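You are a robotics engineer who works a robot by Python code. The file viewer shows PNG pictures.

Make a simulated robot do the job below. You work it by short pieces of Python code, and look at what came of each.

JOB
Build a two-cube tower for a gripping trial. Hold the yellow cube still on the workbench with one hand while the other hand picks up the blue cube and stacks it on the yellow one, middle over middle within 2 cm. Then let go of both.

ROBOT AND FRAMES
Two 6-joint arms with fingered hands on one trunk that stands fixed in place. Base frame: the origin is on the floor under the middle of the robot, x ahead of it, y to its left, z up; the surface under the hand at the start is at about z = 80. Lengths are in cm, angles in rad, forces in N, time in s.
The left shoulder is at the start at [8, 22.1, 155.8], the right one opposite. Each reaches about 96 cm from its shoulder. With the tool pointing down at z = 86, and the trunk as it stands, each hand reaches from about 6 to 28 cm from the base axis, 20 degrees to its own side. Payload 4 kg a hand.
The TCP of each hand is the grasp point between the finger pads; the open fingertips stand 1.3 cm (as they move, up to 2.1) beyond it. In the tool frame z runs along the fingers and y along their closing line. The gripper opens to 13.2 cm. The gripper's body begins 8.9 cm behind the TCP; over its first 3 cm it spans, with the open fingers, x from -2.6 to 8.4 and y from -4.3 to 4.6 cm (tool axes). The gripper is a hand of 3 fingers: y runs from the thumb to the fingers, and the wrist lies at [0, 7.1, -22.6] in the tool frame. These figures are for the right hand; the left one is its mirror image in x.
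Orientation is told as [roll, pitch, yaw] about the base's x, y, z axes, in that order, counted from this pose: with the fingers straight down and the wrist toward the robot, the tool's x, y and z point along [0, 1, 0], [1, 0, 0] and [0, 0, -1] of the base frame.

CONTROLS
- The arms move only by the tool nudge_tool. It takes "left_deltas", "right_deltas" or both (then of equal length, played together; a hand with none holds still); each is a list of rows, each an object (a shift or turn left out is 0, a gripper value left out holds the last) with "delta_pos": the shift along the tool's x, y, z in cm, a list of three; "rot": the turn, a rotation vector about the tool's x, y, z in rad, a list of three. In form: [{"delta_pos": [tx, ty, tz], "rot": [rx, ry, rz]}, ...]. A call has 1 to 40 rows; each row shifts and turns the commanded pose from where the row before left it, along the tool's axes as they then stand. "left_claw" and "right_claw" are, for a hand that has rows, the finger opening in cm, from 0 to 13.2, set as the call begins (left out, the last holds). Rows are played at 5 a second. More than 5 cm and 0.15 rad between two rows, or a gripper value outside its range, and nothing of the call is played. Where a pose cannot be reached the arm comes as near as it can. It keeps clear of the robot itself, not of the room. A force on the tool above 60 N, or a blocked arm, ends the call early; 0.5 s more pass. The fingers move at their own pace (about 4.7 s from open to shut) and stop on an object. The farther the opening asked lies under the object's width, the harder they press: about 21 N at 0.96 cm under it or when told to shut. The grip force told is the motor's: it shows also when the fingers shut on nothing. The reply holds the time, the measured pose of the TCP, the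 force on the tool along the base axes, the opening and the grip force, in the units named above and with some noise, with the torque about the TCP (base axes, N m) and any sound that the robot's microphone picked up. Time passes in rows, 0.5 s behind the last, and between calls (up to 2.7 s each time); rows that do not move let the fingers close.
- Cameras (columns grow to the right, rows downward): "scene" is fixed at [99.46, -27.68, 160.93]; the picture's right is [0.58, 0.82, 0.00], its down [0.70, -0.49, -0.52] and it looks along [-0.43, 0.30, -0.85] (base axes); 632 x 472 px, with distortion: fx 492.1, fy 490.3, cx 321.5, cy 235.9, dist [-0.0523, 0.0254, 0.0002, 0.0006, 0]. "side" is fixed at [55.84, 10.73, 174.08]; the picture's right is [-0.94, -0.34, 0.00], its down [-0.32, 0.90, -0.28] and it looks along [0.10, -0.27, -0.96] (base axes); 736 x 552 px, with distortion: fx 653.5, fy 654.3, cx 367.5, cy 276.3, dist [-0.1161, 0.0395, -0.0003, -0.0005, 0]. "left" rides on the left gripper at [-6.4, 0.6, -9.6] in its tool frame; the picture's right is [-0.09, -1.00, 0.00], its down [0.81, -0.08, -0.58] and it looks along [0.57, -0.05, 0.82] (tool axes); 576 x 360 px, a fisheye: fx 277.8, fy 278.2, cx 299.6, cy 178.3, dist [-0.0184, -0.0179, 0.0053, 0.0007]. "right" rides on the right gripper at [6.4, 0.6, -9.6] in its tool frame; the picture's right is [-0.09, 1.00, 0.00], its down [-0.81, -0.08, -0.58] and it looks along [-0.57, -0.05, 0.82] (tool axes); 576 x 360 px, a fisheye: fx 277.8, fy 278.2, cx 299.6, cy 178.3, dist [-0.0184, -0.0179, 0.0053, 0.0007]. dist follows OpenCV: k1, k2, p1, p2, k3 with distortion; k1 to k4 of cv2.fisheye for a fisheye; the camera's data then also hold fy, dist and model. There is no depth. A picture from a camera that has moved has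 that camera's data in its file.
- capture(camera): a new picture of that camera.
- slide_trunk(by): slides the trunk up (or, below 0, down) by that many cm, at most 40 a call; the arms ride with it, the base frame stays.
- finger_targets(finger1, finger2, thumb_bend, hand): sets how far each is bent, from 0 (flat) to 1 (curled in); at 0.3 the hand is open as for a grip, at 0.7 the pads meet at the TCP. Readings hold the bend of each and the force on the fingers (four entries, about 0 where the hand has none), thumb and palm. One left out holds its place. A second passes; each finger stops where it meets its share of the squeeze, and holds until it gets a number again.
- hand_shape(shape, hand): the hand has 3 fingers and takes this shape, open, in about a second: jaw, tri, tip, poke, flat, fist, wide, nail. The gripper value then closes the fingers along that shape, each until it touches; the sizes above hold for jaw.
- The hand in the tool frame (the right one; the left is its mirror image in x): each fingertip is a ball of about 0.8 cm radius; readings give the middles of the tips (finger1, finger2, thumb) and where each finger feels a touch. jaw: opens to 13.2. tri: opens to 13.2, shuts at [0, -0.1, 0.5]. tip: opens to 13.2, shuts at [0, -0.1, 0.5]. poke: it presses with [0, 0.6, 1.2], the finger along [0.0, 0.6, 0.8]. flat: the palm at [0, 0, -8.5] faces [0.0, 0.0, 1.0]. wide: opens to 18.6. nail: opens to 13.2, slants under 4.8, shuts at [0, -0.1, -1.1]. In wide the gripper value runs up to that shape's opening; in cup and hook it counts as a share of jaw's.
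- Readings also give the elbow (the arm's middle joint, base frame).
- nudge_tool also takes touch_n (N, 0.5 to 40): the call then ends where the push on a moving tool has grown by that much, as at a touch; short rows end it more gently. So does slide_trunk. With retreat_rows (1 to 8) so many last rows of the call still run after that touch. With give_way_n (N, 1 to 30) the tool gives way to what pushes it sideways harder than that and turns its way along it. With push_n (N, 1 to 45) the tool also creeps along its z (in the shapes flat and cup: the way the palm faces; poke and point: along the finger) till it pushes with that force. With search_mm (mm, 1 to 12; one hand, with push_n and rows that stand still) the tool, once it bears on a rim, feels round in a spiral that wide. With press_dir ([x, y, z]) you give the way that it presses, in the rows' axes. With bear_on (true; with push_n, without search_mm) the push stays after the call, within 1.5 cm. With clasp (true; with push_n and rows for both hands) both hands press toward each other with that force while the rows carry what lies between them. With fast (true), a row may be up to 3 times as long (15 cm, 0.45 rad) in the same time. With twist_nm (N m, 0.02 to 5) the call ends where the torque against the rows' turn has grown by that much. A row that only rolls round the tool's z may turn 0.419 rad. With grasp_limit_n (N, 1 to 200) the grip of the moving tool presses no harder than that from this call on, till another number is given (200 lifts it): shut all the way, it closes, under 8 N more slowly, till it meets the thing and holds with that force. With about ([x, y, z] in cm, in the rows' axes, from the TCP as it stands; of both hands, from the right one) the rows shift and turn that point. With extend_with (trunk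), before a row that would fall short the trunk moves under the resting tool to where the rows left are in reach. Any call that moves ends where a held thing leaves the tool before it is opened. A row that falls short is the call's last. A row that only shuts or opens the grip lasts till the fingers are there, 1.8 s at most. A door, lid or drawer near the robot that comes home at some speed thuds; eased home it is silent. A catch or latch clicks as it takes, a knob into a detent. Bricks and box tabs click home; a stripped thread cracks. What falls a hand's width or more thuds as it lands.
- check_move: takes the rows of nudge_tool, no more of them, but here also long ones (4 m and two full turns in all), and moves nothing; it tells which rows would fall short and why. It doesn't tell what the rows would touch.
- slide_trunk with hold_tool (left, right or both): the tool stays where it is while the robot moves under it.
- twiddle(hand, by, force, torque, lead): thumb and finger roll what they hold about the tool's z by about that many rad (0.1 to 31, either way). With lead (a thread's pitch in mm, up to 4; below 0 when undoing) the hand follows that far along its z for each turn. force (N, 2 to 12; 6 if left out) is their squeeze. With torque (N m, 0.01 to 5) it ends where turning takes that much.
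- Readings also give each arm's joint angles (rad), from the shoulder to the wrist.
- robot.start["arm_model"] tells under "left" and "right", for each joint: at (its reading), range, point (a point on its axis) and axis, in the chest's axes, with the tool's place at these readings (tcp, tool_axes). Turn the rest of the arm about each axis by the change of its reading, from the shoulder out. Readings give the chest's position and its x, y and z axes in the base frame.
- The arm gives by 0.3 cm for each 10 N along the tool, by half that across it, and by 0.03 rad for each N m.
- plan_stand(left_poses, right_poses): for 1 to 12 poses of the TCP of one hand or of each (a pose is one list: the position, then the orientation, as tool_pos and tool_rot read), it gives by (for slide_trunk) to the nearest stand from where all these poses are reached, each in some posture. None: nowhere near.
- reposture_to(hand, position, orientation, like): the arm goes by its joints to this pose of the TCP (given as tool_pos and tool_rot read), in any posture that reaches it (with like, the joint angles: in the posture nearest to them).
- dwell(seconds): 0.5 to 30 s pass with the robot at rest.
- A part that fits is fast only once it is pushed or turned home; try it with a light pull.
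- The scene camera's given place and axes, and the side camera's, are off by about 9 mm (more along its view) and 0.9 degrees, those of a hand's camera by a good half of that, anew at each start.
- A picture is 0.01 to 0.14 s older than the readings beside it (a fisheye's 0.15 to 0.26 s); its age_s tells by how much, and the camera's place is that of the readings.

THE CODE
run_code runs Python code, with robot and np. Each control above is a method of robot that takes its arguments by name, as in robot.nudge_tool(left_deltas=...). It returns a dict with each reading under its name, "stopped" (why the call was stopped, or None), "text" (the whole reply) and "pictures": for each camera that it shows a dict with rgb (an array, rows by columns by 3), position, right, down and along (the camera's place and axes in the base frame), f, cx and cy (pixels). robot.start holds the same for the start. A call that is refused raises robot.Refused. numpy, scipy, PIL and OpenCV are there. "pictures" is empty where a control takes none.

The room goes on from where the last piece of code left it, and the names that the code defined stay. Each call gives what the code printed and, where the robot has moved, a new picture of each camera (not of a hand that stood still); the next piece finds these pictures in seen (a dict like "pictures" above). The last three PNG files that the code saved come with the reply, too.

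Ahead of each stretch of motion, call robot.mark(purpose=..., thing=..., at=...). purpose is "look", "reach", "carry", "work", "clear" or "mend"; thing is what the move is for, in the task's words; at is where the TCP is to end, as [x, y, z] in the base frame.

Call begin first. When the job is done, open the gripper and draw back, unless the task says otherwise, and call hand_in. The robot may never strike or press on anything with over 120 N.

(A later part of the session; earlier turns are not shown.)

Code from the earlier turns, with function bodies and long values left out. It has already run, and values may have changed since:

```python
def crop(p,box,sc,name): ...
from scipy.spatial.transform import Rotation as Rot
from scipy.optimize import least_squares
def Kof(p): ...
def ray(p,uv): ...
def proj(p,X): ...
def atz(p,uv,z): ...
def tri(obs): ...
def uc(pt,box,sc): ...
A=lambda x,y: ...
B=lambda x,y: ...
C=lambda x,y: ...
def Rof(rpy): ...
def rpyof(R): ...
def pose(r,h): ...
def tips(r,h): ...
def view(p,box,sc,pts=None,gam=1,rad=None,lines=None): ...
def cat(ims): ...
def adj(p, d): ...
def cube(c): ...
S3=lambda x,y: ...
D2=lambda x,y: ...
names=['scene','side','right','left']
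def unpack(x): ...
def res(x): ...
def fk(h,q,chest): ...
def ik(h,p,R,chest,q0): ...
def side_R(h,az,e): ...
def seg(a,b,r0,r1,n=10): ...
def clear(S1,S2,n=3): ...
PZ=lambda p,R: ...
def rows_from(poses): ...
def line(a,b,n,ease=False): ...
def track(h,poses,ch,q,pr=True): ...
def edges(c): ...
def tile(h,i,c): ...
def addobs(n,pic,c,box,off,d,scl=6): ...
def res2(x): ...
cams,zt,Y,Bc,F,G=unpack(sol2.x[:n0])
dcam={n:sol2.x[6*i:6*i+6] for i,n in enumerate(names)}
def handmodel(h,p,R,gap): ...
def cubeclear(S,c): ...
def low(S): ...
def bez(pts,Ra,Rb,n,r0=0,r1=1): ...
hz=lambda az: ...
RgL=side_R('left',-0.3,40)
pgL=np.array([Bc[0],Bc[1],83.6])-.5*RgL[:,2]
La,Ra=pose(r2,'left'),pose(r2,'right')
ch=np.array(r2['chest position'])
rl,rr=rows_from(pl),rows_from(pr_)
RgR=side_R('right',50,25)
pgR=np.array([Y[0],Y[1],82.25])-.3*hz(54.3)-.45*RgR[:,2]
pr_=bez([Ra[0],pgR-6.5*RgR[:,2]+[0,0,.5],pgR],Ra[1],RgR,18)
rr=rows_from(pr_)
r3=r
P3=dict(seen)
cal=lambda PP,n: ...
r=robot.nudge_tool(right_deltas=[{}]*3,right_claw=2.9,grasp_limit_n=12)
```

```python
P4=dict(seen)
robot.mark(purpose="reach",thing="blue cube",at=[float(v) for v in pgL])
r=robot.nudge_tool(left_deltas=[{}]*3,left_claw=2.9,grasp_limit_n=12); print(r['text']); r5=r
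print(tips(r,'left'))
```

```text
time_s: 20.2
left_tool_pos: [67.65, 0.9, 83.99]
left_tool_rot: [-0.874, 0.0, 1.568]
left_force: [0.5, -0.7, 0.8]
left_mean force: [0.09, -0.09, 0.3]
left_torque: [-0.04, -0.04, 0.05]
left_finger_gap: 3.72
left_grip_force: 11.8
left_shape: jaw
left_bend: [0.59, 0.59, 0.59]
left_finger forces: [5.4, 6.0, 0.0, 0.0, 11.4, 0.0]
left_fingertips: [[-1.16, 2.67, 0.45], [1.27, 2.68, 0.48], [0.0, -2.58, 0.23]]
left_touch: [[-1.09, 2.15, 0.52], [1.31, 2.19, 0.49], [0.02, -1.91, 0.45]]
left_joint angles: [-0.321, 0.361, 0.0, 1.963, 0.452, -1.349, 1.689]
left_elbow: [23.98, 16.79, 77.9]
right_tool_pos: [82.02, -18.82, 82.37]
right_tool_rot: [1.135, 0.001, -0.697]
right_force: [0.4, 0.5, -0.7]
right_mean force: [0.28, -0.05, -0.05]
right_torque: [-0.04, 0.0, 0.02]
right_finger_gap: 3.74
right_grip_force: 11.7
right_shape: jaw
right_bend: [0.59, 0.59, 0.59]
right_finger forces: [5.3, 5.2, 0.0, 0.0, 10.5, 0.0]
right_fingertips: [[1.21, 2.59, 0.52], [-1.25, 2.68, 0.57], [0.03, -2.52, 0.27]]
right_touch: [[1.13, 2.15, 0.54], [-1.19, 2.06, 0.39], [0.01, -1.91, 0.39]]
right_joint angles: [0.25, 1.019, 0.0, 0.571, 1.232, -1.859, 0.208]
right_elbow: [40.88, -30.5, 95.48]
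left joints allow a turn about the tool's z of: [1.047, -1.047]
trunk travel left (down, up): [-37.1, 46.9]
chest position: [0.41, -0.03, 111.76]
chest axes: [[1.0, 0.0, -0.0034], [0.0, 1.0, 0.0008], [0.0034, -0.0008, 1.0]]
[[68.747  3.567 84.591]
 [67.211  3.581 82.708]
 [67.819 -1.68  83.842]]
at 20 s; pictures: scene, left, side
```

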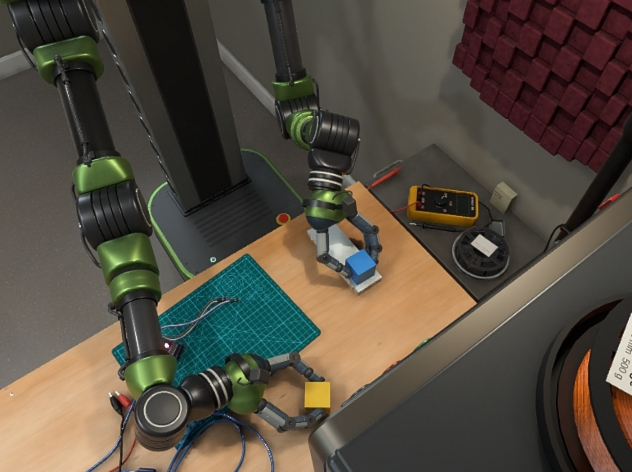

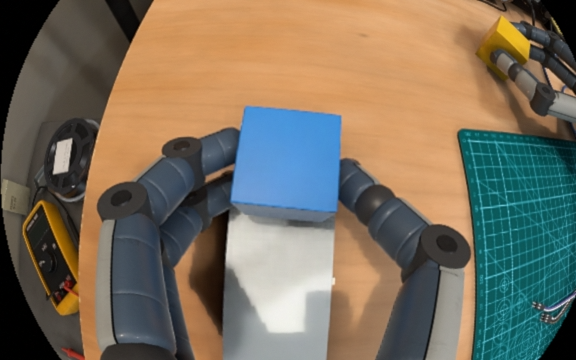

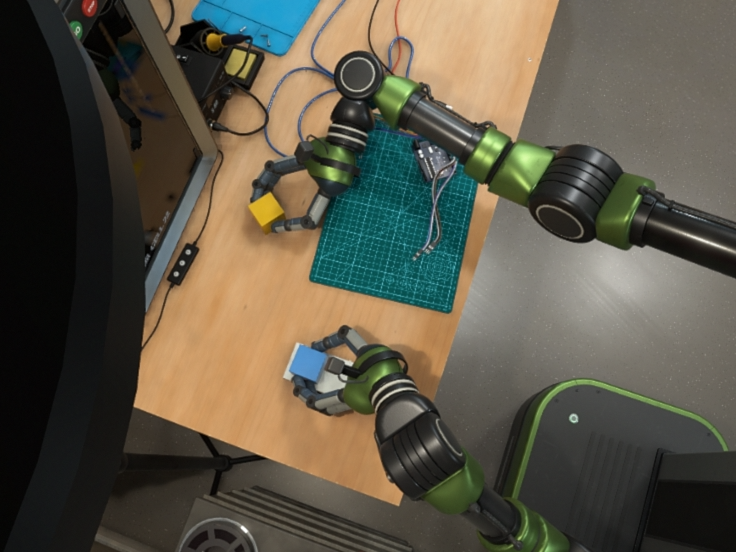

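```python
P5=dict(seen)
La=pose(r5,'left'); Ra=pose(r5,'right')
cB=np.array([68.03,0.92,83.34]); offB=La[1].T@(cB-La[0])
Y2=[82.53,-18.28,zt,Y[3],Y[4]]
RpL=Rot.from_euler('z',Y2[3]-Bc[3]).as_matrix()@La[1]
cT=np.array([Y2[0],Y2[1],zt+Y[4]+Bc[4]/2]); ppL=cT-RpL@offB
ph=ppL+[0,0,1.5]
pl=bez([La[0],La[0]+[0,0,6.5],ph-5*hz(-45)+[0,0,2.5],ph],La[1],RpL,20,.08,.92)
track('left',pl[::4],ch,r5['left_joint angles'])
SR=handmodel('right',Ra[0],Ra[1],3.9)
for p,R in pl[::2]:
    c=p+R@offB; an=np.arctan2(R[1,2],R[0,2])
    print(p.round(1),clear(SR,handmodel('left',p,R,3.9),1),cubeclear(SR,[c[0],c[1],c[2]-1.97,an,3.95]))
rl=rows_from(pl); print(max(np.linalg.norm(x['delta_pos']) for x in rl),ppL)
print(robot.check_move(left_deltas=rl)['text'])
```

```text
0 [67.6  0.9 84. ] [-0.32  0.37  0.    1.95  0.46 -1.34  1.68] 0.0 elb [24. 17. 78.] wr [50.  8. 98.]
1 [68.   0.4 85.8] [-0.32  0.41  0.    1.95  0.47 -1.39  1.69] 0.0 elb [25. 16. 79.] wr [ 51.   8. 100.]
2 [70.9 -3.6 88.6] [-0.31  0.55  0.    1.8   0.62 -1.45  1.57] 0.0 elb [30. 15. 82.] wr [ 55.   7. 103.]
3 [ 76.5 -11.1  89.4] [-0.34  0.77  0.    1.41  0.77 -1.41  1.35] 0.0 elb [35. 12. 87.] wr [ 64.   2. 104.]
4 [ 80.9 -16.6  88.6] [-0.35  1.    0.    0.94  0.9  -1.36  1.06] 0.0 elb [39. 10. 95.] wr [ 71.  -1. 103.]
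5 [ 82.2 -18.1  87.9] [-0.36  1.07  0.    0.76  0.93 -1.3   0.97] 0.0 elb [40. 10. 97.] wr [ 72.  -2. 102.]
[67.6  0.9 84. ] [(np.float64(15.4), 'th', 'th')] 17.03
[67.7  0.9 84.5] [(np.float64(15.4), 'th', 'th')] 16.98
[68.   0.4 85.8] [(np.float64(15.1), 'th', 'th')] 16.45
[69.  -1.  87.3] [(np.float64(14.0), 'th', 'th')] 14.68
[70.9 -3.6 88.6] [(np.float64(11.4), 'th', 'th')] 11.6
[73.6 -7.3 89.3] [(np.float64(7.9), 'th', 'th')] 7.67
[ 76.5 -11.1  89.4] [(np.float64(4.8), 'th', 'th')] 4.16
[ 79.1 -14.4  89.1] [(np.float64(3.5), 'th', 'th')] 2.6
[ 80.9 -16.6  88.6] [(np.float64(3.1), 'cam', 'th')] 1.9
[ 81.9 -17.8  88.1] [(np.float64(2.1), 'cam', 'th')] 1.6
[ 82.2 -18.1  87.9] [(np.float64(1.8), 'cam', 'th')] 1.15
2.435698660176287 [ 82.208 -18.077  86.371]
every row is in reach
left fingertips at the last pose, as now bent (base frame): [[84.8, -16.5, 88.4], [83.6, -15.6, 86.5], [81.0, -20.2, 87.6]]
at 20 s; pictures: scene, side
```

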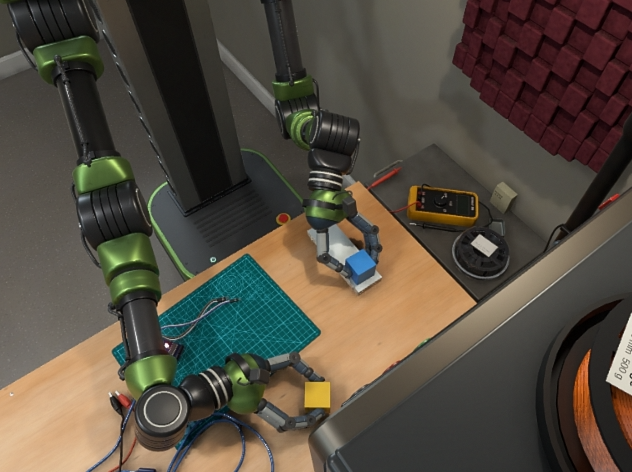

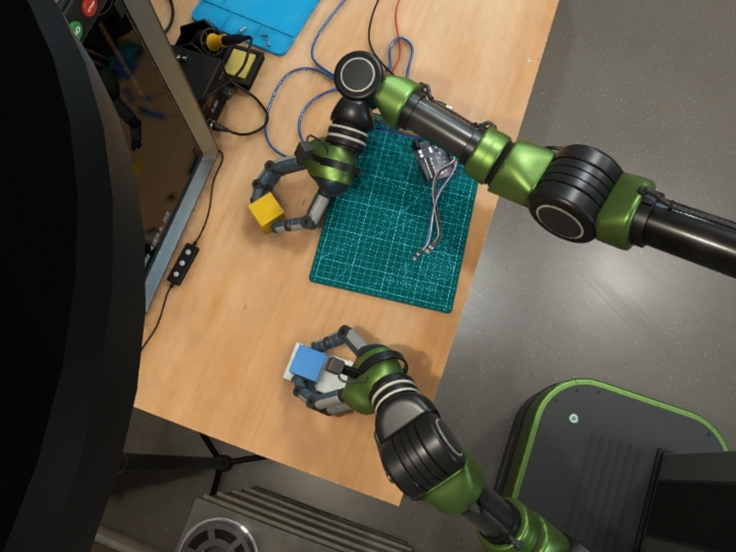

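```python
robot.mark(purpose="carry",thing="blue cube onto the yellow cube",at=[float(v) for v in ppL])
r=robot.nudge_tool(left_deltas=rl); print(r['text']); r6=r
c=robot.capture(camera='right'); pc=c['pictures']['right']
p,R=pose(r,'left'); cc=p+R@offB; print(cc,cT)
view(adj(pc,dcam['right']),(100,0,500,280),3,None,1,None,edges(Y2)+edges([cc[0],cc[1],cc[2]-1.97,Y2[3],3.95])).save('a.png')
```

```text
time_s: 23.3
left_tool_pos: [77.7, -12.42, 89.25]
left_tool_rot: [-0.869, -0.006, 1.111]
left_force: [0.8, 0.3, -0.1]
left_torque: [0.01, -0.01, 0.0]
left_finger_gap: 2.85
left_grip_force: 0.0
left_shape: jaw
left_bend: [0.62, 0.61, 0.61]
left_finger forces: [0.0, 0.0, 0.0, 0.0, 0.0, 0.1]
left_fingertips: [[-1.19, 2.24, 0.56], [1.26, 2.28, 0.49], [0.02, -2.35, 0.42]]
left_joint angles: [-0.346, 0.81, 0.0, 1.339, 0.791, -1.414, 1.304]
left_elbow: [36.27, 11.84, 88.75]
right_tool_pos: [82.05, -18.85, 82.37]
right_tool_rot: [1.135, -0.001, -0.697]
right_force: [0.3, -0.7, 0.1]
right_torque: [-0.04, -0.04, 0.03]
right_finger_gap: 3.7
right_grip_force: 11.7
right_shape: jaw
right_bend: [0.59, 0.59, 0.59]
right_finger forces: [5.2, 5.2, 0.0, 0.1, 10.4, 0.0]
right_fingertips: [[1.21, 2.59, 0.52], [-1.25, 2.68, 0.57], [0.03, -2.52, 0.27]]
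right_touch: [[1.12, 2.15, 0.48], [-1.2, 2.15, 0.4], [0.0, -1.9, 0.39]]
right_joint angles: [0.25, 1.016, 0.0, 0.576, 1.232, -1.859, 0.209]
right_elbow: [40.77, -30.66, 95.23]
left joints allow a turn about the tool's z of: [4.538, -1.396]
trunk travel left (down, up): [-37.1, 46.9]
chest position: [0.36, -0.12, 111.8]
chest axes: [[1.0, 0.0, -0.004], [0.0, 1.0, 0.0011], [0.004, -0.0011, 1.0]]
stopped in row 13 (left hand): the held thing left the tool; the commanded pose is now the measured one
[ 78.049 -12.565  88.598] [ 82.53  -18.28   85.721]
at 23 s; pictures: scene, left, side, a.png
```

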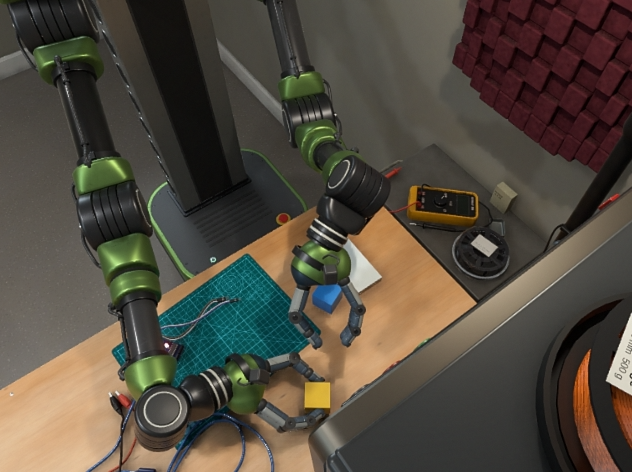

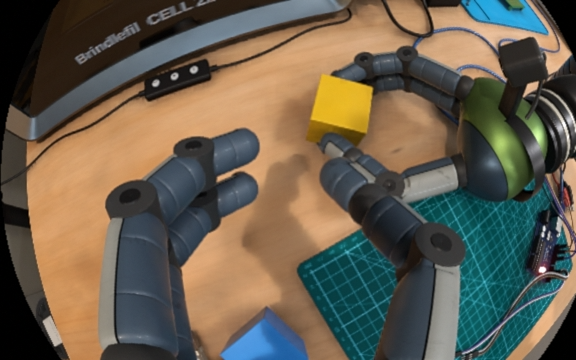

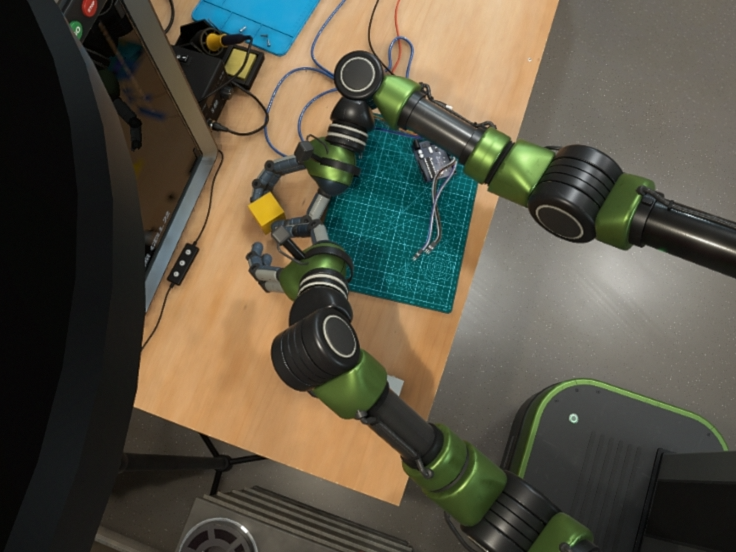

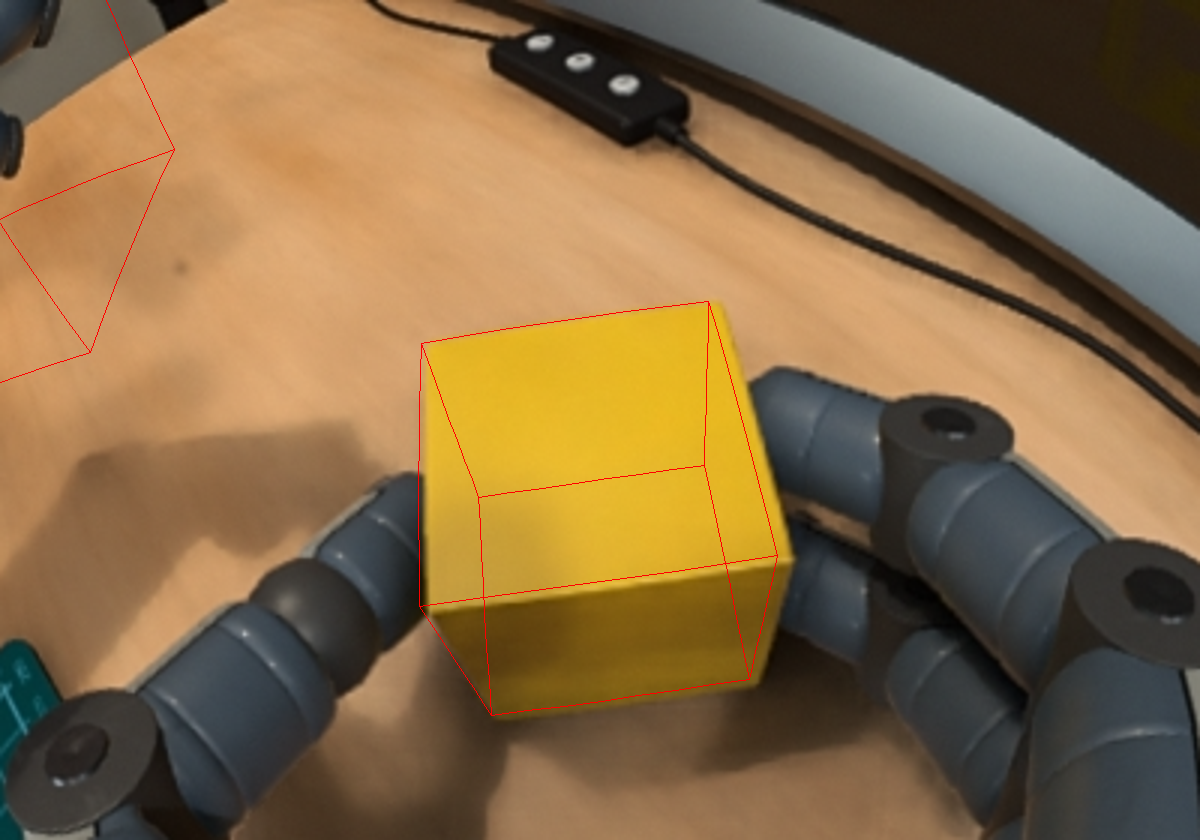

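```python
P6={n:robot.capture(camera=n)['pictures'][n] for n in names}
wb=G[2:][[0,1,3,2]]; WB=[(wb[i],wb[(i+1)%4]) for i in range(4)]
view(cal(P6,'scene'),(295,250,395,330),12,None,.8,None,WB).save('a.png')
view(cal(P6,'left'),(170,280,330,360),8,None,.8,None,WB).save('b.png')
view(cal(P6,'right'),(0,80,130,260),7,None,.8,None,WB).save('c.png')
```

```text
at 23 s; pictures: a.png, b.png, c.png
```

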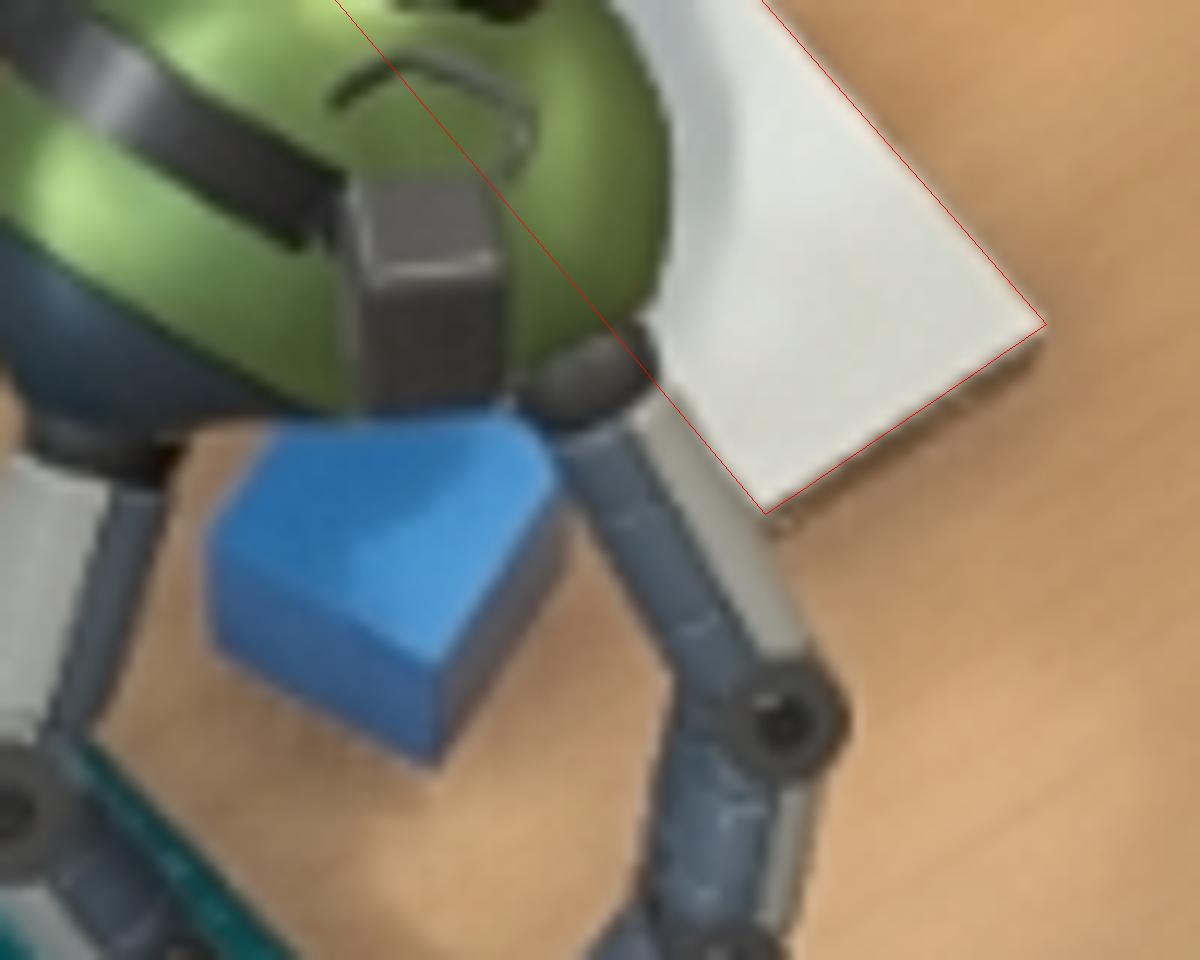

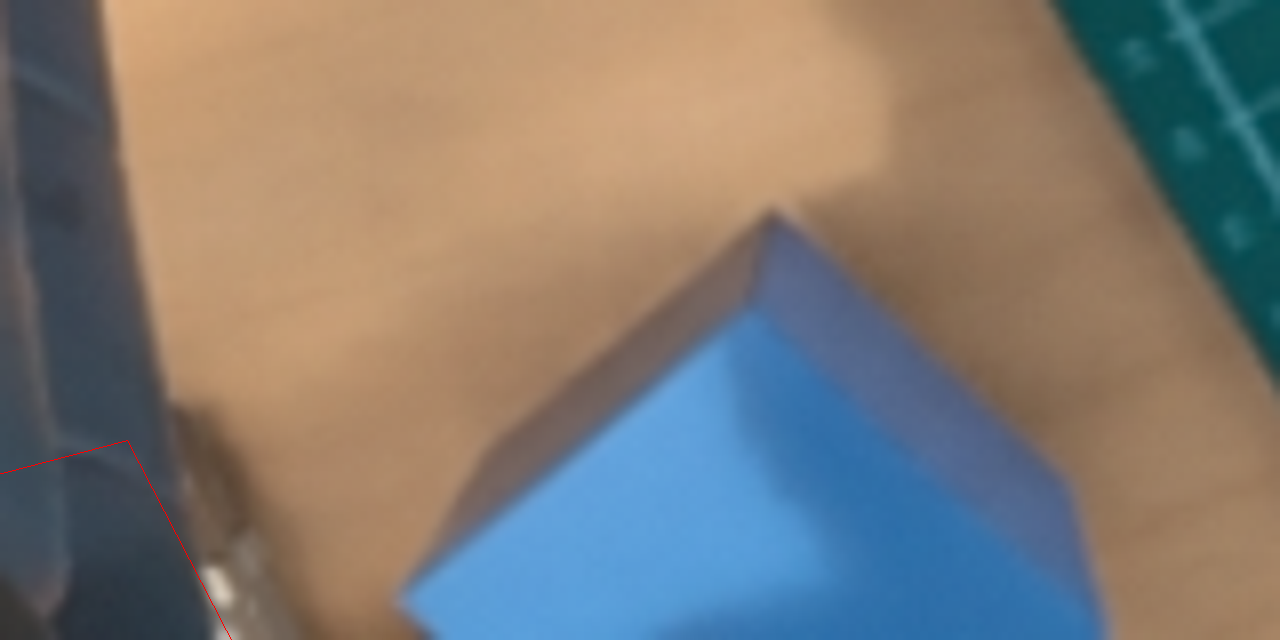

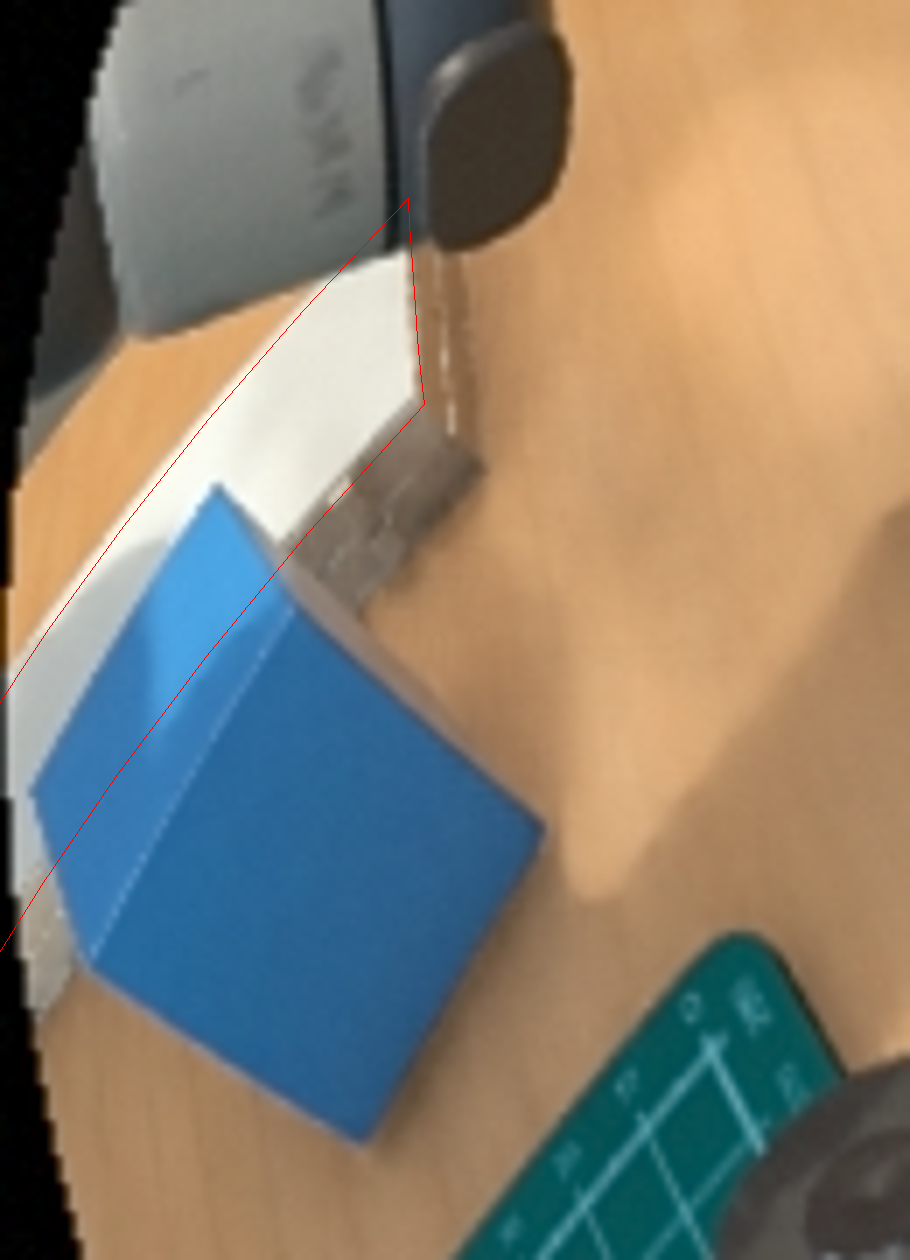

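```python
a_=lambda x,y:uc((x,y),(295,250),12); b_=lambda x,y:uc((x,y),(170,280),8); c_=lambda x,y:uc((x,y),(0,80),7)
ob=[('scene',0,a_(440,665)),('scene',3,a_(205,545)),('scene',4,a_(436,772)),('scene',7,a_(212,650)),
    ('left',0,b_(752,308)),('left',1,b_(397,601)),('left',4,b_(775,206)),('left',7,b_(1070,478)),
    ('right',1,c_(217,482)),('right',2,c_(29,793)),('right',3,c_(90,968)),('right',0,c_(300,606)),('right',4,c_(547,825)),('right',7,c_(364,1149))]
CC={n:cal(P6,n) for n in names}
def fitcube(ob,CC,x0_,size=3.95):
    so=least_squares(lambda x:np.concatenate([proj(CC[n],cube(list(x)+[size])[k])[0]-u for n,k,u in ob]),x0_); print(so.x,np.degrees(so.x[3]),so.fun.round(1)); return list(so.x)+[size]
B2=fitcube(ob,CC,[69,-6,79.8,.4]); print(cube(B2)[4:])
print('mat corners',atz(cams['side'],D2(620,560),80),atz(cams['side'],D2(902,626),80))
```

```text
[68.787 -6.898 80.015 -1.208] -69.19219031282583 [-2.   0.7 -1.3 -0.7 -1.6  0.8 -1.1 -0.2 -0.7  0.2 -0.3 -0.2 -0.4 -0.3
 -0.5  0.3 -0.9 -0.3  0.5  0.1  0.3  1.1 -1.4  0.3  0.5 -0.8  1.3 -1.2]
[[71.334 -8.043 80.015]
 [69.931 -4.351 80.015]
 [66.239 -5.754 80.015]
 [67.642 -9.446 80.015]]
mat corners [ 73.001 -11.209  80.   ] [ 51.397 -13.468  80.   ]
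at 23 s; pictures: none, as the robot has not moved
```

```python
La=pose(r6,'left'); B2[2]=79.9
RgL2=side_R('left',np.degrees(B2[3]),40); pgL2=np.array([B2[0],B2[1],81.97])-.45*RgL2[:,2]
pl=bez([La[0],La[0]+[-5,4,0],pgL2+[-.3,.8,6.5],pgL2],La[1],RgL2,18,0,.75)
track('left',pl[::3],ch,r6['left_joint angles'])
def boardclear(S):
    a=np.vstack(list(S.values())); lo=np.array([54.7,-1.8,79]);hi=np.array([71.4,4.1,81.4])
    return round(float((np.linalg.norm(a[:,:3]-np.clip(a[:,:3],lo,hi),axis=1)-a[:,3]).min()),2)
for i,(p,R) in enumerate(pl):
    S=handmodel('left',p,R,min(7.5,2.9+i*.2*2.6))
    print(i,p.round(1),clear(SR,S,1)[0][0],cubeclear(S,B2),boardclear(S),low(S))
rl=rows_from(pl); print(max(np.linalg.norm(x['rot']) for x in rl)); print(robot.check_move(left_deltas=rl)['text'])
```

```text
0 [ 77.7 -12.4  89.2] [-0.34  0.82  0.    1.31  0.8  -1.4   1.29] 0.0 elb [36. 12. 89.] wr [ 65.   1. 104.]
1 [ 76.6 -11.6  89.2] [-0.31  0.81  0.    1.34  0.86 -1.48  1.24] 0.0 elb [36. 13. 88.] wr [ 65.   3. 104.]
2 [74.  -9.6 89.1] [-0.25  0.78  0.    1.37  0.99 -1.65  1.13] 0.0 elb [36. 15. 88.] wr [ 66.   7. 104.]
3 [71.2 -7.7 88.2] [-0.19  0.79  0.    1.34  1.13 -1.85  0.98] 0.0 elb [37. 16. 88.] wr [ 67.  10. 103.]
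4 [69.3 -6.6 86.2] [-0.16  0.82  0.    1.21  1.19 -2.01  0.78] 0.81 elb [37. 17. 89.] wr [ 69.  12. 100.]
5 [68.7 -6.5 83.6] [-0.16  0.78  0.    1.2   1.18 -2.01  0.73] 0.58 elb [36. 17. 88.] wr [69. 12. 98.]
6 [68.7 -6.6 82.3] [-0.16  0.77  0.    1.18  1.16 -2.01  0.7 ] 0.17 elb [36. 17. 88.] wr [69. 12. 97.]
0 [ 77.7 -12.4  89.2] 4.3 7.37 10.55 87.19
1 [ 77.6 -12.3  89.2] 4.2 7.34 10.47 87.19
2 [ 77.2 -12.   89.2] 4.1 7.17 10.26 87.19
3 [ 76.6 -11.6  89.2] 4.2 6.87 9.93 87.18
4 [ 75.8 -11.   89.2] 4.4 6.46 9.49 87.16
5 [ 75.  -10.3  89.2] 5.0 6.04 8.97 87.1
6 [74.  -9.6 89.1] 5.8 5.66 8.35 86.99
7 [73.  -8.9 88.9] 6.8 4.98 7.69 86.81
8 [72.1 -8.3 88.6] 7.9 4.13 6.99 86.53
9 [71.2 -7.7 88.2] 9.1 3.36 6.27 86.12
10 [70.4 -7.2 87.7] 10.1 2.81 5.53 85.59
11 [69.8 -6.9 87. ] 10.9 2.41 4.79 84.91
12 [69.3 -6.6 86.2] 10.7 2.02 4.1 84.12
13 [69.  -6.5 85.3] 10.7 1.72 3.27 83.26
14 [68.8 -6.4 84.4] 10.6 1.63 2.51 82.37
15 [68.7 -6.5 83.6] 10.6 1.7 1.87 81.53
16 [68.6 -6.5 82.9] 10.5 1.74 1.4 80.83
17 [68.7 -6.6 82.4] 10.4 1.75 1.12 80.36
18 [68.7 -6.6 82.3] 10.4 1.75 1.03 80.18
0.08275555678864886
left hand would fall short: row 12 (row 12: joint 5 at its end (1 is at the shoulder); short by 0.4 cm and 0.035 rad; another posture of the arm reaches the last pose; with extend_with the robot looks for a place from which the rows are in reach)
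left fingertips at the last pose, as now bent (base frame): [[71.1, -6.8, 82.9], [70.6, -5.4, 81.0], [66.6, -7.6, 82.0]]
at 23 s; pictures: scene, side
```

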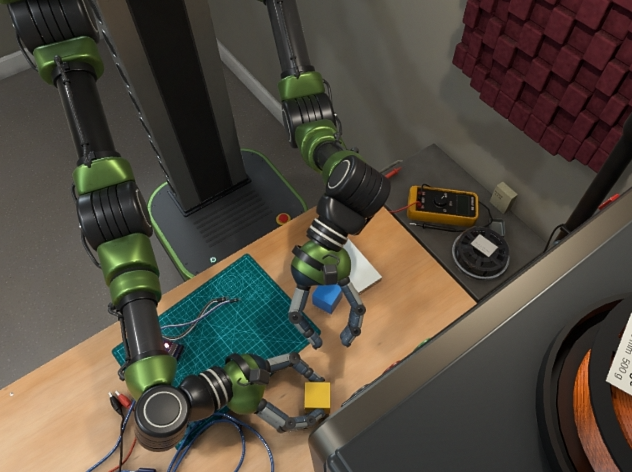

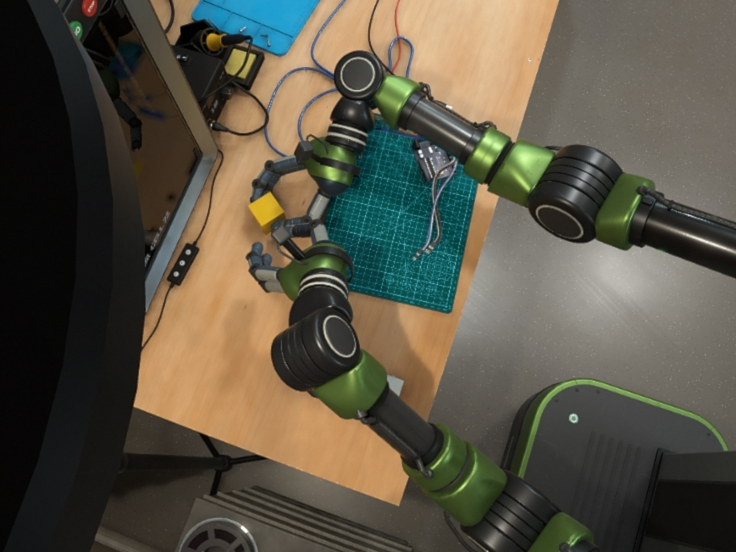

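```python
az=np.degrees(B2[3])+90
RgL2=side_R('left',az,40); pgL2=np.array([B2[0],B2[1],81.97])-.45*RgL2[:,2]
pl=bez([La[0],La[0]+[-6,4,0],pgL2-1.2*hz(az)+[0,0,6.5],pgL2],La[1],RgL2,18,0,.75)
track('left',pl[::3],ch,r6['left_joint angles'])
for i,(p,R) in enumerate(pl):
    S=handmodel('left',p,R,min(6.2,2.9+i*.2*2.6))
    print(i,p.round(1),clear(SR,S,1)[0][0],cubeclear(S,B2),boardclear(S),low(S))
rl=rows_from(pl); print(max(np.linalg.norm(x['rot']) for x in rl)); print(robot.check_move(left_deltas=rl)['text'])
```

```text
0 [ 77.7 -12.4  89.2] [-0.34  0.82  0.    1.31  0.8  -1.4   1.29] 0.0 elb [36. 12. 89.] wr [ 65.   1. 104.]
1 [ 76.4 -11.6  89.2] [-0.36  0.76  0.    1.42  0.72 -1.39  1.39] 0.0 elb [35. 12. 87.] wr [ 63.   1. 104.]
2 [73.4 -9.9 89.1] [-0.41  0.66  0.    1.62  0.52 -1.34  1.61] 0.0 elb [32. 12. 84.] wr [ 58.   0. 104.]
3 [70.4 -8.4 88.2] [-0.51  0.57  0.    1.74  0.21 -1.28  1.89] 0.0 elb [28. 11. 82.] wr [ 53.  -3. 103.]
4 [68.6 -7.5 86.2] [-0.6   0.54  0.    1.73 -0.11 -1.22  2.16] 0.0 elb [26.  9. 82.] wr [ 50.  -7. 101.]
5 [68.3 -7.1 83.6] [-0.6   0.49  0.    1.72 -0.13 -1.17  2.18] 0.0 elb [25. 10. 81.] wr [50. -7. 98.]
6 [68.5 -7.  82.3] [-0.6   0.48  0.    1.71 -0.12 -1.13  2.18] 0.0 elb [25. 10. 80.] wr [50. -7. 97.]
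0 [ 77.7 -12.4  89.2] 4.3 7.37 10.55 87.19
1 [ 77.5 -12.3  89.2] 4.2 7.26 10.42 87.19
2 [ 77.1 -12.   89.2] 4.1 6.88 10.06 87.19
3 [ 76.4 -11.6  89.2] 4.1 6.28 9.53 87.18
4 [ 75.5 -11.   89.2] 4.2 5.54 8.85 87.16
5 [ 74.5 -10.5  89.2] 4.4 4.78 8.08 87.1
6 [73.4 -9.9 89.1] 4.7 4.1 7.21 87.0
7 [72.4 -9.3 88.9] 5.1 3.39 6.43 86.81
8 [71.3 -8.8 88.6] 5.6 2.76 5.89 86.53
9 [70.4 -8.4 88.2] 6.0 2.28 5.36 86.13
10 [69.6 -8.  87.7] 6.4 1.8 4.75 85.59
11 [69.  -7.7 87. ] 6.6 1.35 4.07 84.91
12 [68.6 -7.5 86.2] 6.6 0.97 3.34 84.12
13 [68.4 -7.3 85.3] 6.6 0.85 2.54 83.26
14 [68.3 -7.2 84.4] 6.6 0.99 1.8 82.37
15 [68.3 -7.1 83.6] 6.6 1.06 1.24 81.53
16 [68.4 -7.1 82.9] 6.6 1.1 0.95 80.83
17 [68.4 -7.  82.4] 6.6 1.1 0.81 80.36
18 [68.5 -7.  82.3] 6.6 1.1 0.75 80.18
0.0910657440482692
every row is in reach
left fingertips at the last pose, as now bent (base frame): [[68.7, -4.5, 82.9], [67.3, -5.1, 81.0], [69.5, -9.0, 82.0]]
at 23 s; pictures: scene, side
```

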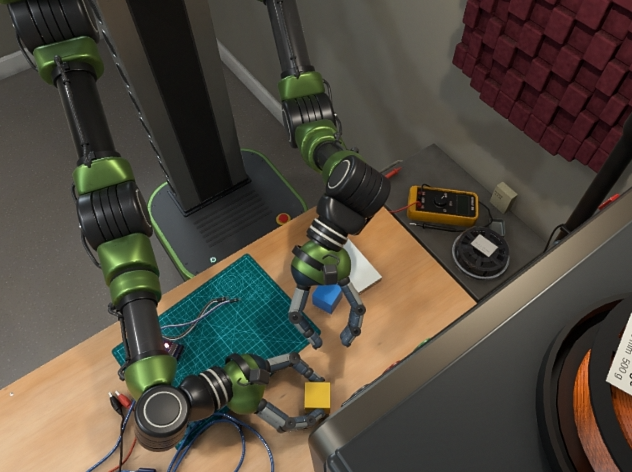

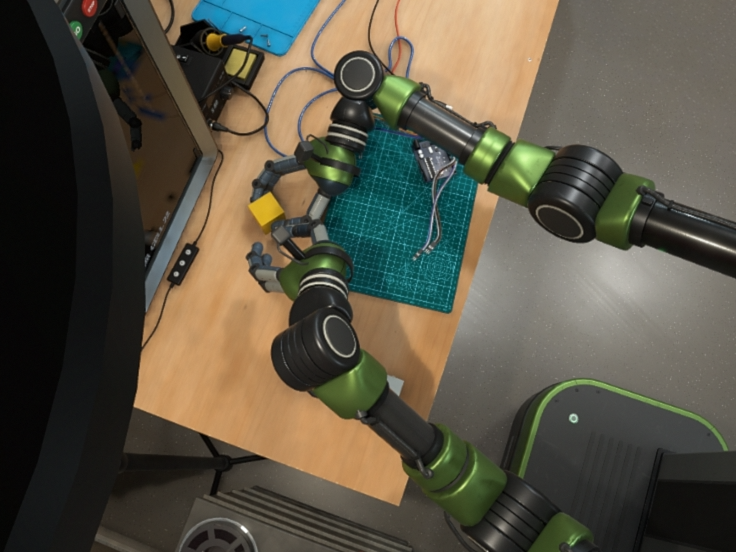

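```python
robot.mark(purpose="mend",thing="blue cube: pick it up again after it fell",at=[float(v) for v in pgL2])
r=robot.nudge_tool(left_deltas=rl,left_claw=6.2); print(r['text']); r7=r
print(pgL2,tips(r,'left'))
P7={n:robot.capture(camera=n)['pictures'][n] for n in ('left','right')}
view(cal(P7,'left'),(150,80,430,260),5,tips(r,'left'),1,.8,edges(B2)).save('a.png')
view(cal(P7,'right'),(0,100,130,280),6,tips(r,'left'),1,.8,edges(B2)).save('b.png')
```

```text
time_s: 27.2
left_tool_pos: [68.3, -6.98, 82.38]
left_tool_rot: [-0.871, -0.002, 1.934]
left_force: [-0.6, 0.2, 0.8]
left_torque: [0.02, 0.02, 0.02]
left_finger_gap: 6.18
left_grip_force: 0.1
left_shape: jaw
left_bend: [0.51, 0.51, 0.51]
left_finger forces: [0.1, 0.1, 0.0, 0.0, 0.0, 0.0]
left_fingertips: [[-1.06, 3.87, 0.46], [1.22, 3.86, 0.53], [0.01, -4.04, 0.42]]
left_joint angles: [-0.604, 0.469, 0.0, 1.73, -0.129, -1.148, 2.183]
left_elbow: [24.48, 10.22, 80.31]
right_tool_pos: [82.03, -18.84, 82.37]
right_tool_rot: [1.135, 0.001, -0.697]
right_force: [0.4, -0.1, 0.7]
right_torque: [0.03, -0.01, 0.01]
right_finger_gap: 3.74
right_grip_force: 11.6
right_shape: jaw
right_bend: [0.59, 0.59, 0.59]
right_finger forces: [5.8, 5.1, 0.1, 0.1, 10.8, 0.1]
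right_fingertips: [[1.21, 2.59, 0.52], [-1.25, 2.68, 0.57], [0.03, -2.52, 0.27]]
right_touch: [[1.04, 2.0, 0.33], [-1.19, 2.14, 0.42], [0.0, -1.99, 0.38]]
right_joint angles: [0.25, 1.019, 0.0, 0.571, 1.232, -1.859, 0.208]
right_elbow: [40.78, -30.17, 95.68]
left joints allow a turn about the tool's z of: [1.396, -0.524]
trunk travel left (down, up): [-37.1, 46.9]
chest position: [0.36, -0.12, 111.87]
chest axes: [[1.0, 0.0, -0.0035], [0.0, 1.0, 0.0012], [0.0035, -0.0012, 1.0]]
[68.464 -7.021 82.259] [[ 67.893  -2.996  82.902]
 [ 66.572  -3.505  81.113]
 [ 70.029 -10.644  82.094]]
at 27 s; pictures: scene, left, side, a.png, b.png
```

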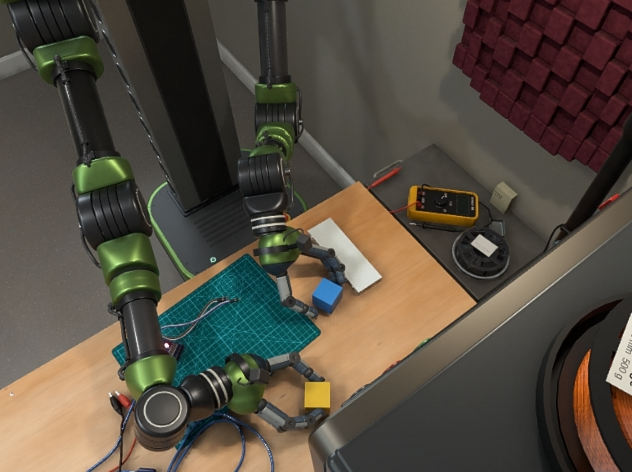

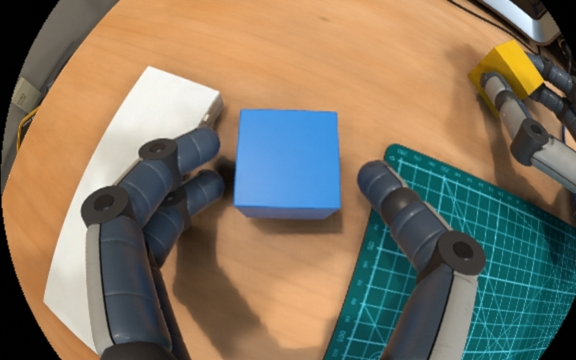

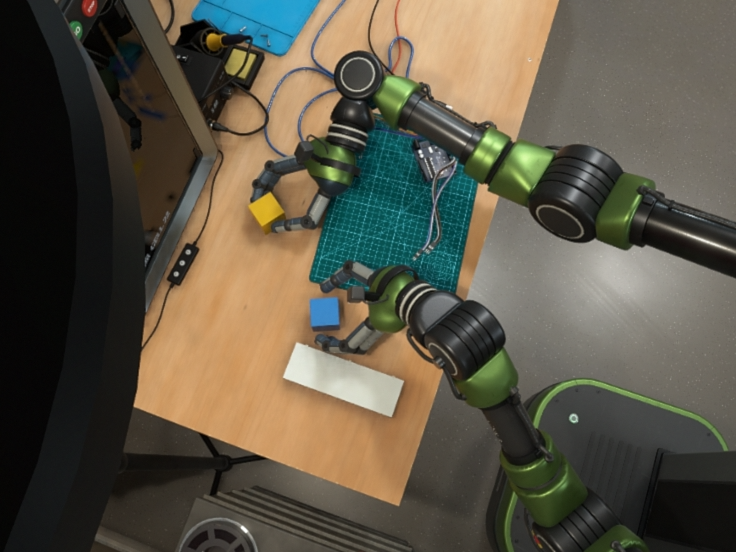

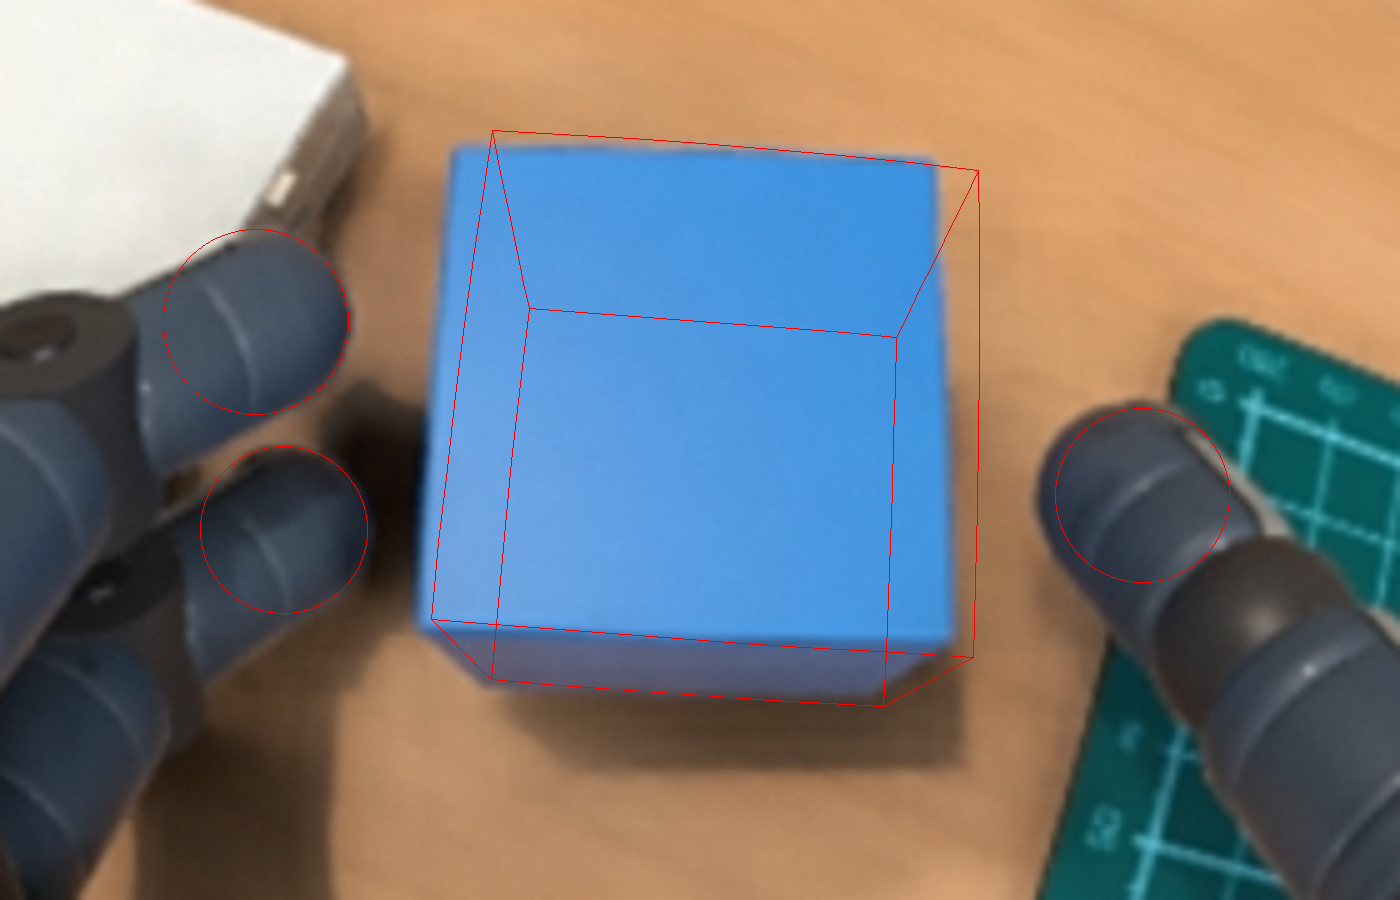

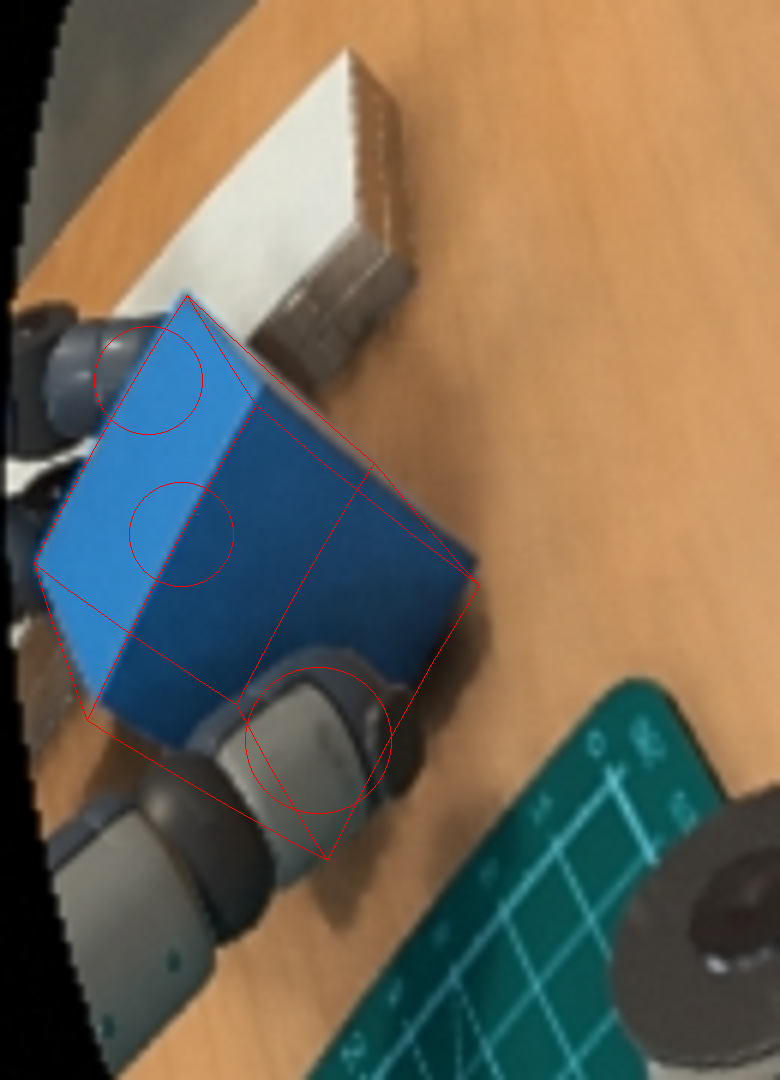

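```python
a_=lambda x,y:uc((x,y),(150,80),5); b_=lambda x,y:uc((x,y),(0,100),6)
ob=[('left',1,a_(452,146)),('left',0,a_(937,157)),('left',3,a_(955,641)),('left',2,a_(415,628)),('left',6,a_(486,689)),
    ('right',1,b_(186,289)),('right',0,b_(265,386)),('right',4,b_(480,559)),('right',2,b_(35,563))]
B3=fitcube(ob,{n:cal(P7,n) for n in P7},B2[:4])
La=pose(r7,'left'); az=np.degrees(B3[3])+90
RgL2=side_R('left',az,40); pgL2=np.array([B3[0],B3[1],81.97])-.4*RgL2[:,2]
print(pgL2-La[0],az)
assert np.linalg.norm(pgL2-La[0])<.6
robot.mark(purpose="mend",thing="blue cube: pick it up again after it fell",at=[float(v) for v in pgL2])
r=robot.nudge_tool(left_deltas=rows_from(line(La,(pgL2,RgL2),2))+[{}]*7,left_claw=2.4,grasp_limit_n=21); print(r['text']); r8=r
```

```text
[68.743 -6.672 79.811 -1.152] -65.98346630562278 [-0.  -0.9 -0.2 -0.4  0.2 -0.7  0.4  0.2 -1.1 -0.5 -0.4  1.3 -0.5  0.3
 -0.1  1.4  0.1  0.9]
[ 0.163  0.183 -0.153] 24.016533694377216
time_s: 29.0
left_tool_pos: [68.44, -6.71, 82.24]
left_tool_rot: [-0.874, -0.001, 1.986]
left_force: [0.9, 1.0, 1.2]
left_mean force: [-0.05, 0.62, 1.59]
left_torque: [0.06, 0.02, -0.02]
left_finger_gap: 3.67
left_grip_force: 21.0
left_shape: jaw
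left_bend: [0.59, 0.59, 0.59]
left_finger forces: [10.2, 11.7, 0.1, 0.0, 20.0, 0.0]
left_fingertips: [[-1.19, 2.68, 0.56], [1.13, 2.61, 0.48], [0.01, -2.5, 0.35]]
left_touch: [[-1.22, 2.09, 0.48], [1.22, 2.23, 0.75], [-0.01, -1.88, 0.31]]
left_joint angles: [-0.614, 0.478, 0.0, 1.707, -0.192, -1.14, 2.243]
left_elbow: [25.07, 10.06, 80.43]
right_tool_pos: [82.02, -18.83, 82.37]
right_tool_rot: [1.135, 0.001, -0.697]
right_force: [0.0, -0.6, 0.8]
right_mean force: [0.08, 0.1, -0.04]
right_torque: [0.0, 0.01, 0.01]
right_finger_gap: 3.74
right_grip_force: 11.9
right_shape: jaw
right_bend: [0.59, 0.59, 0.59]
right_finger forces: [5.8, 5.1, 0.0, 0.0, 10.9, 0.0]
right_fingertips: [[1.21, 2.59, 0.52], [-1.25, 2.68, 0.57], [0.03, -2.52, 0.27]]
right_touch: [[1.09, 1.96, 0.37], [-1.2, 2.17, 0.45], [0.02, -1.94, 0.4]]
right_joint angles: [0.25, 1.019, 0.0, 0.569, 1.232, -1.859, 0.208]
right_elbow: [40.78, -30.17, 95.68]
left joints allow a turn about the tool's z of: [1.396, -0.524]
trunk travel left (down, up): [-37.1, 46.9]
chest position: [0.34, -0.11, 111.87]
chest axes: [[1.0, 0.0, -0.0033], [0.0, 1.0, 0.0011], [0.0033, -0.0011, 1.0]]
at 29 s; pictures: scene, left, side
```

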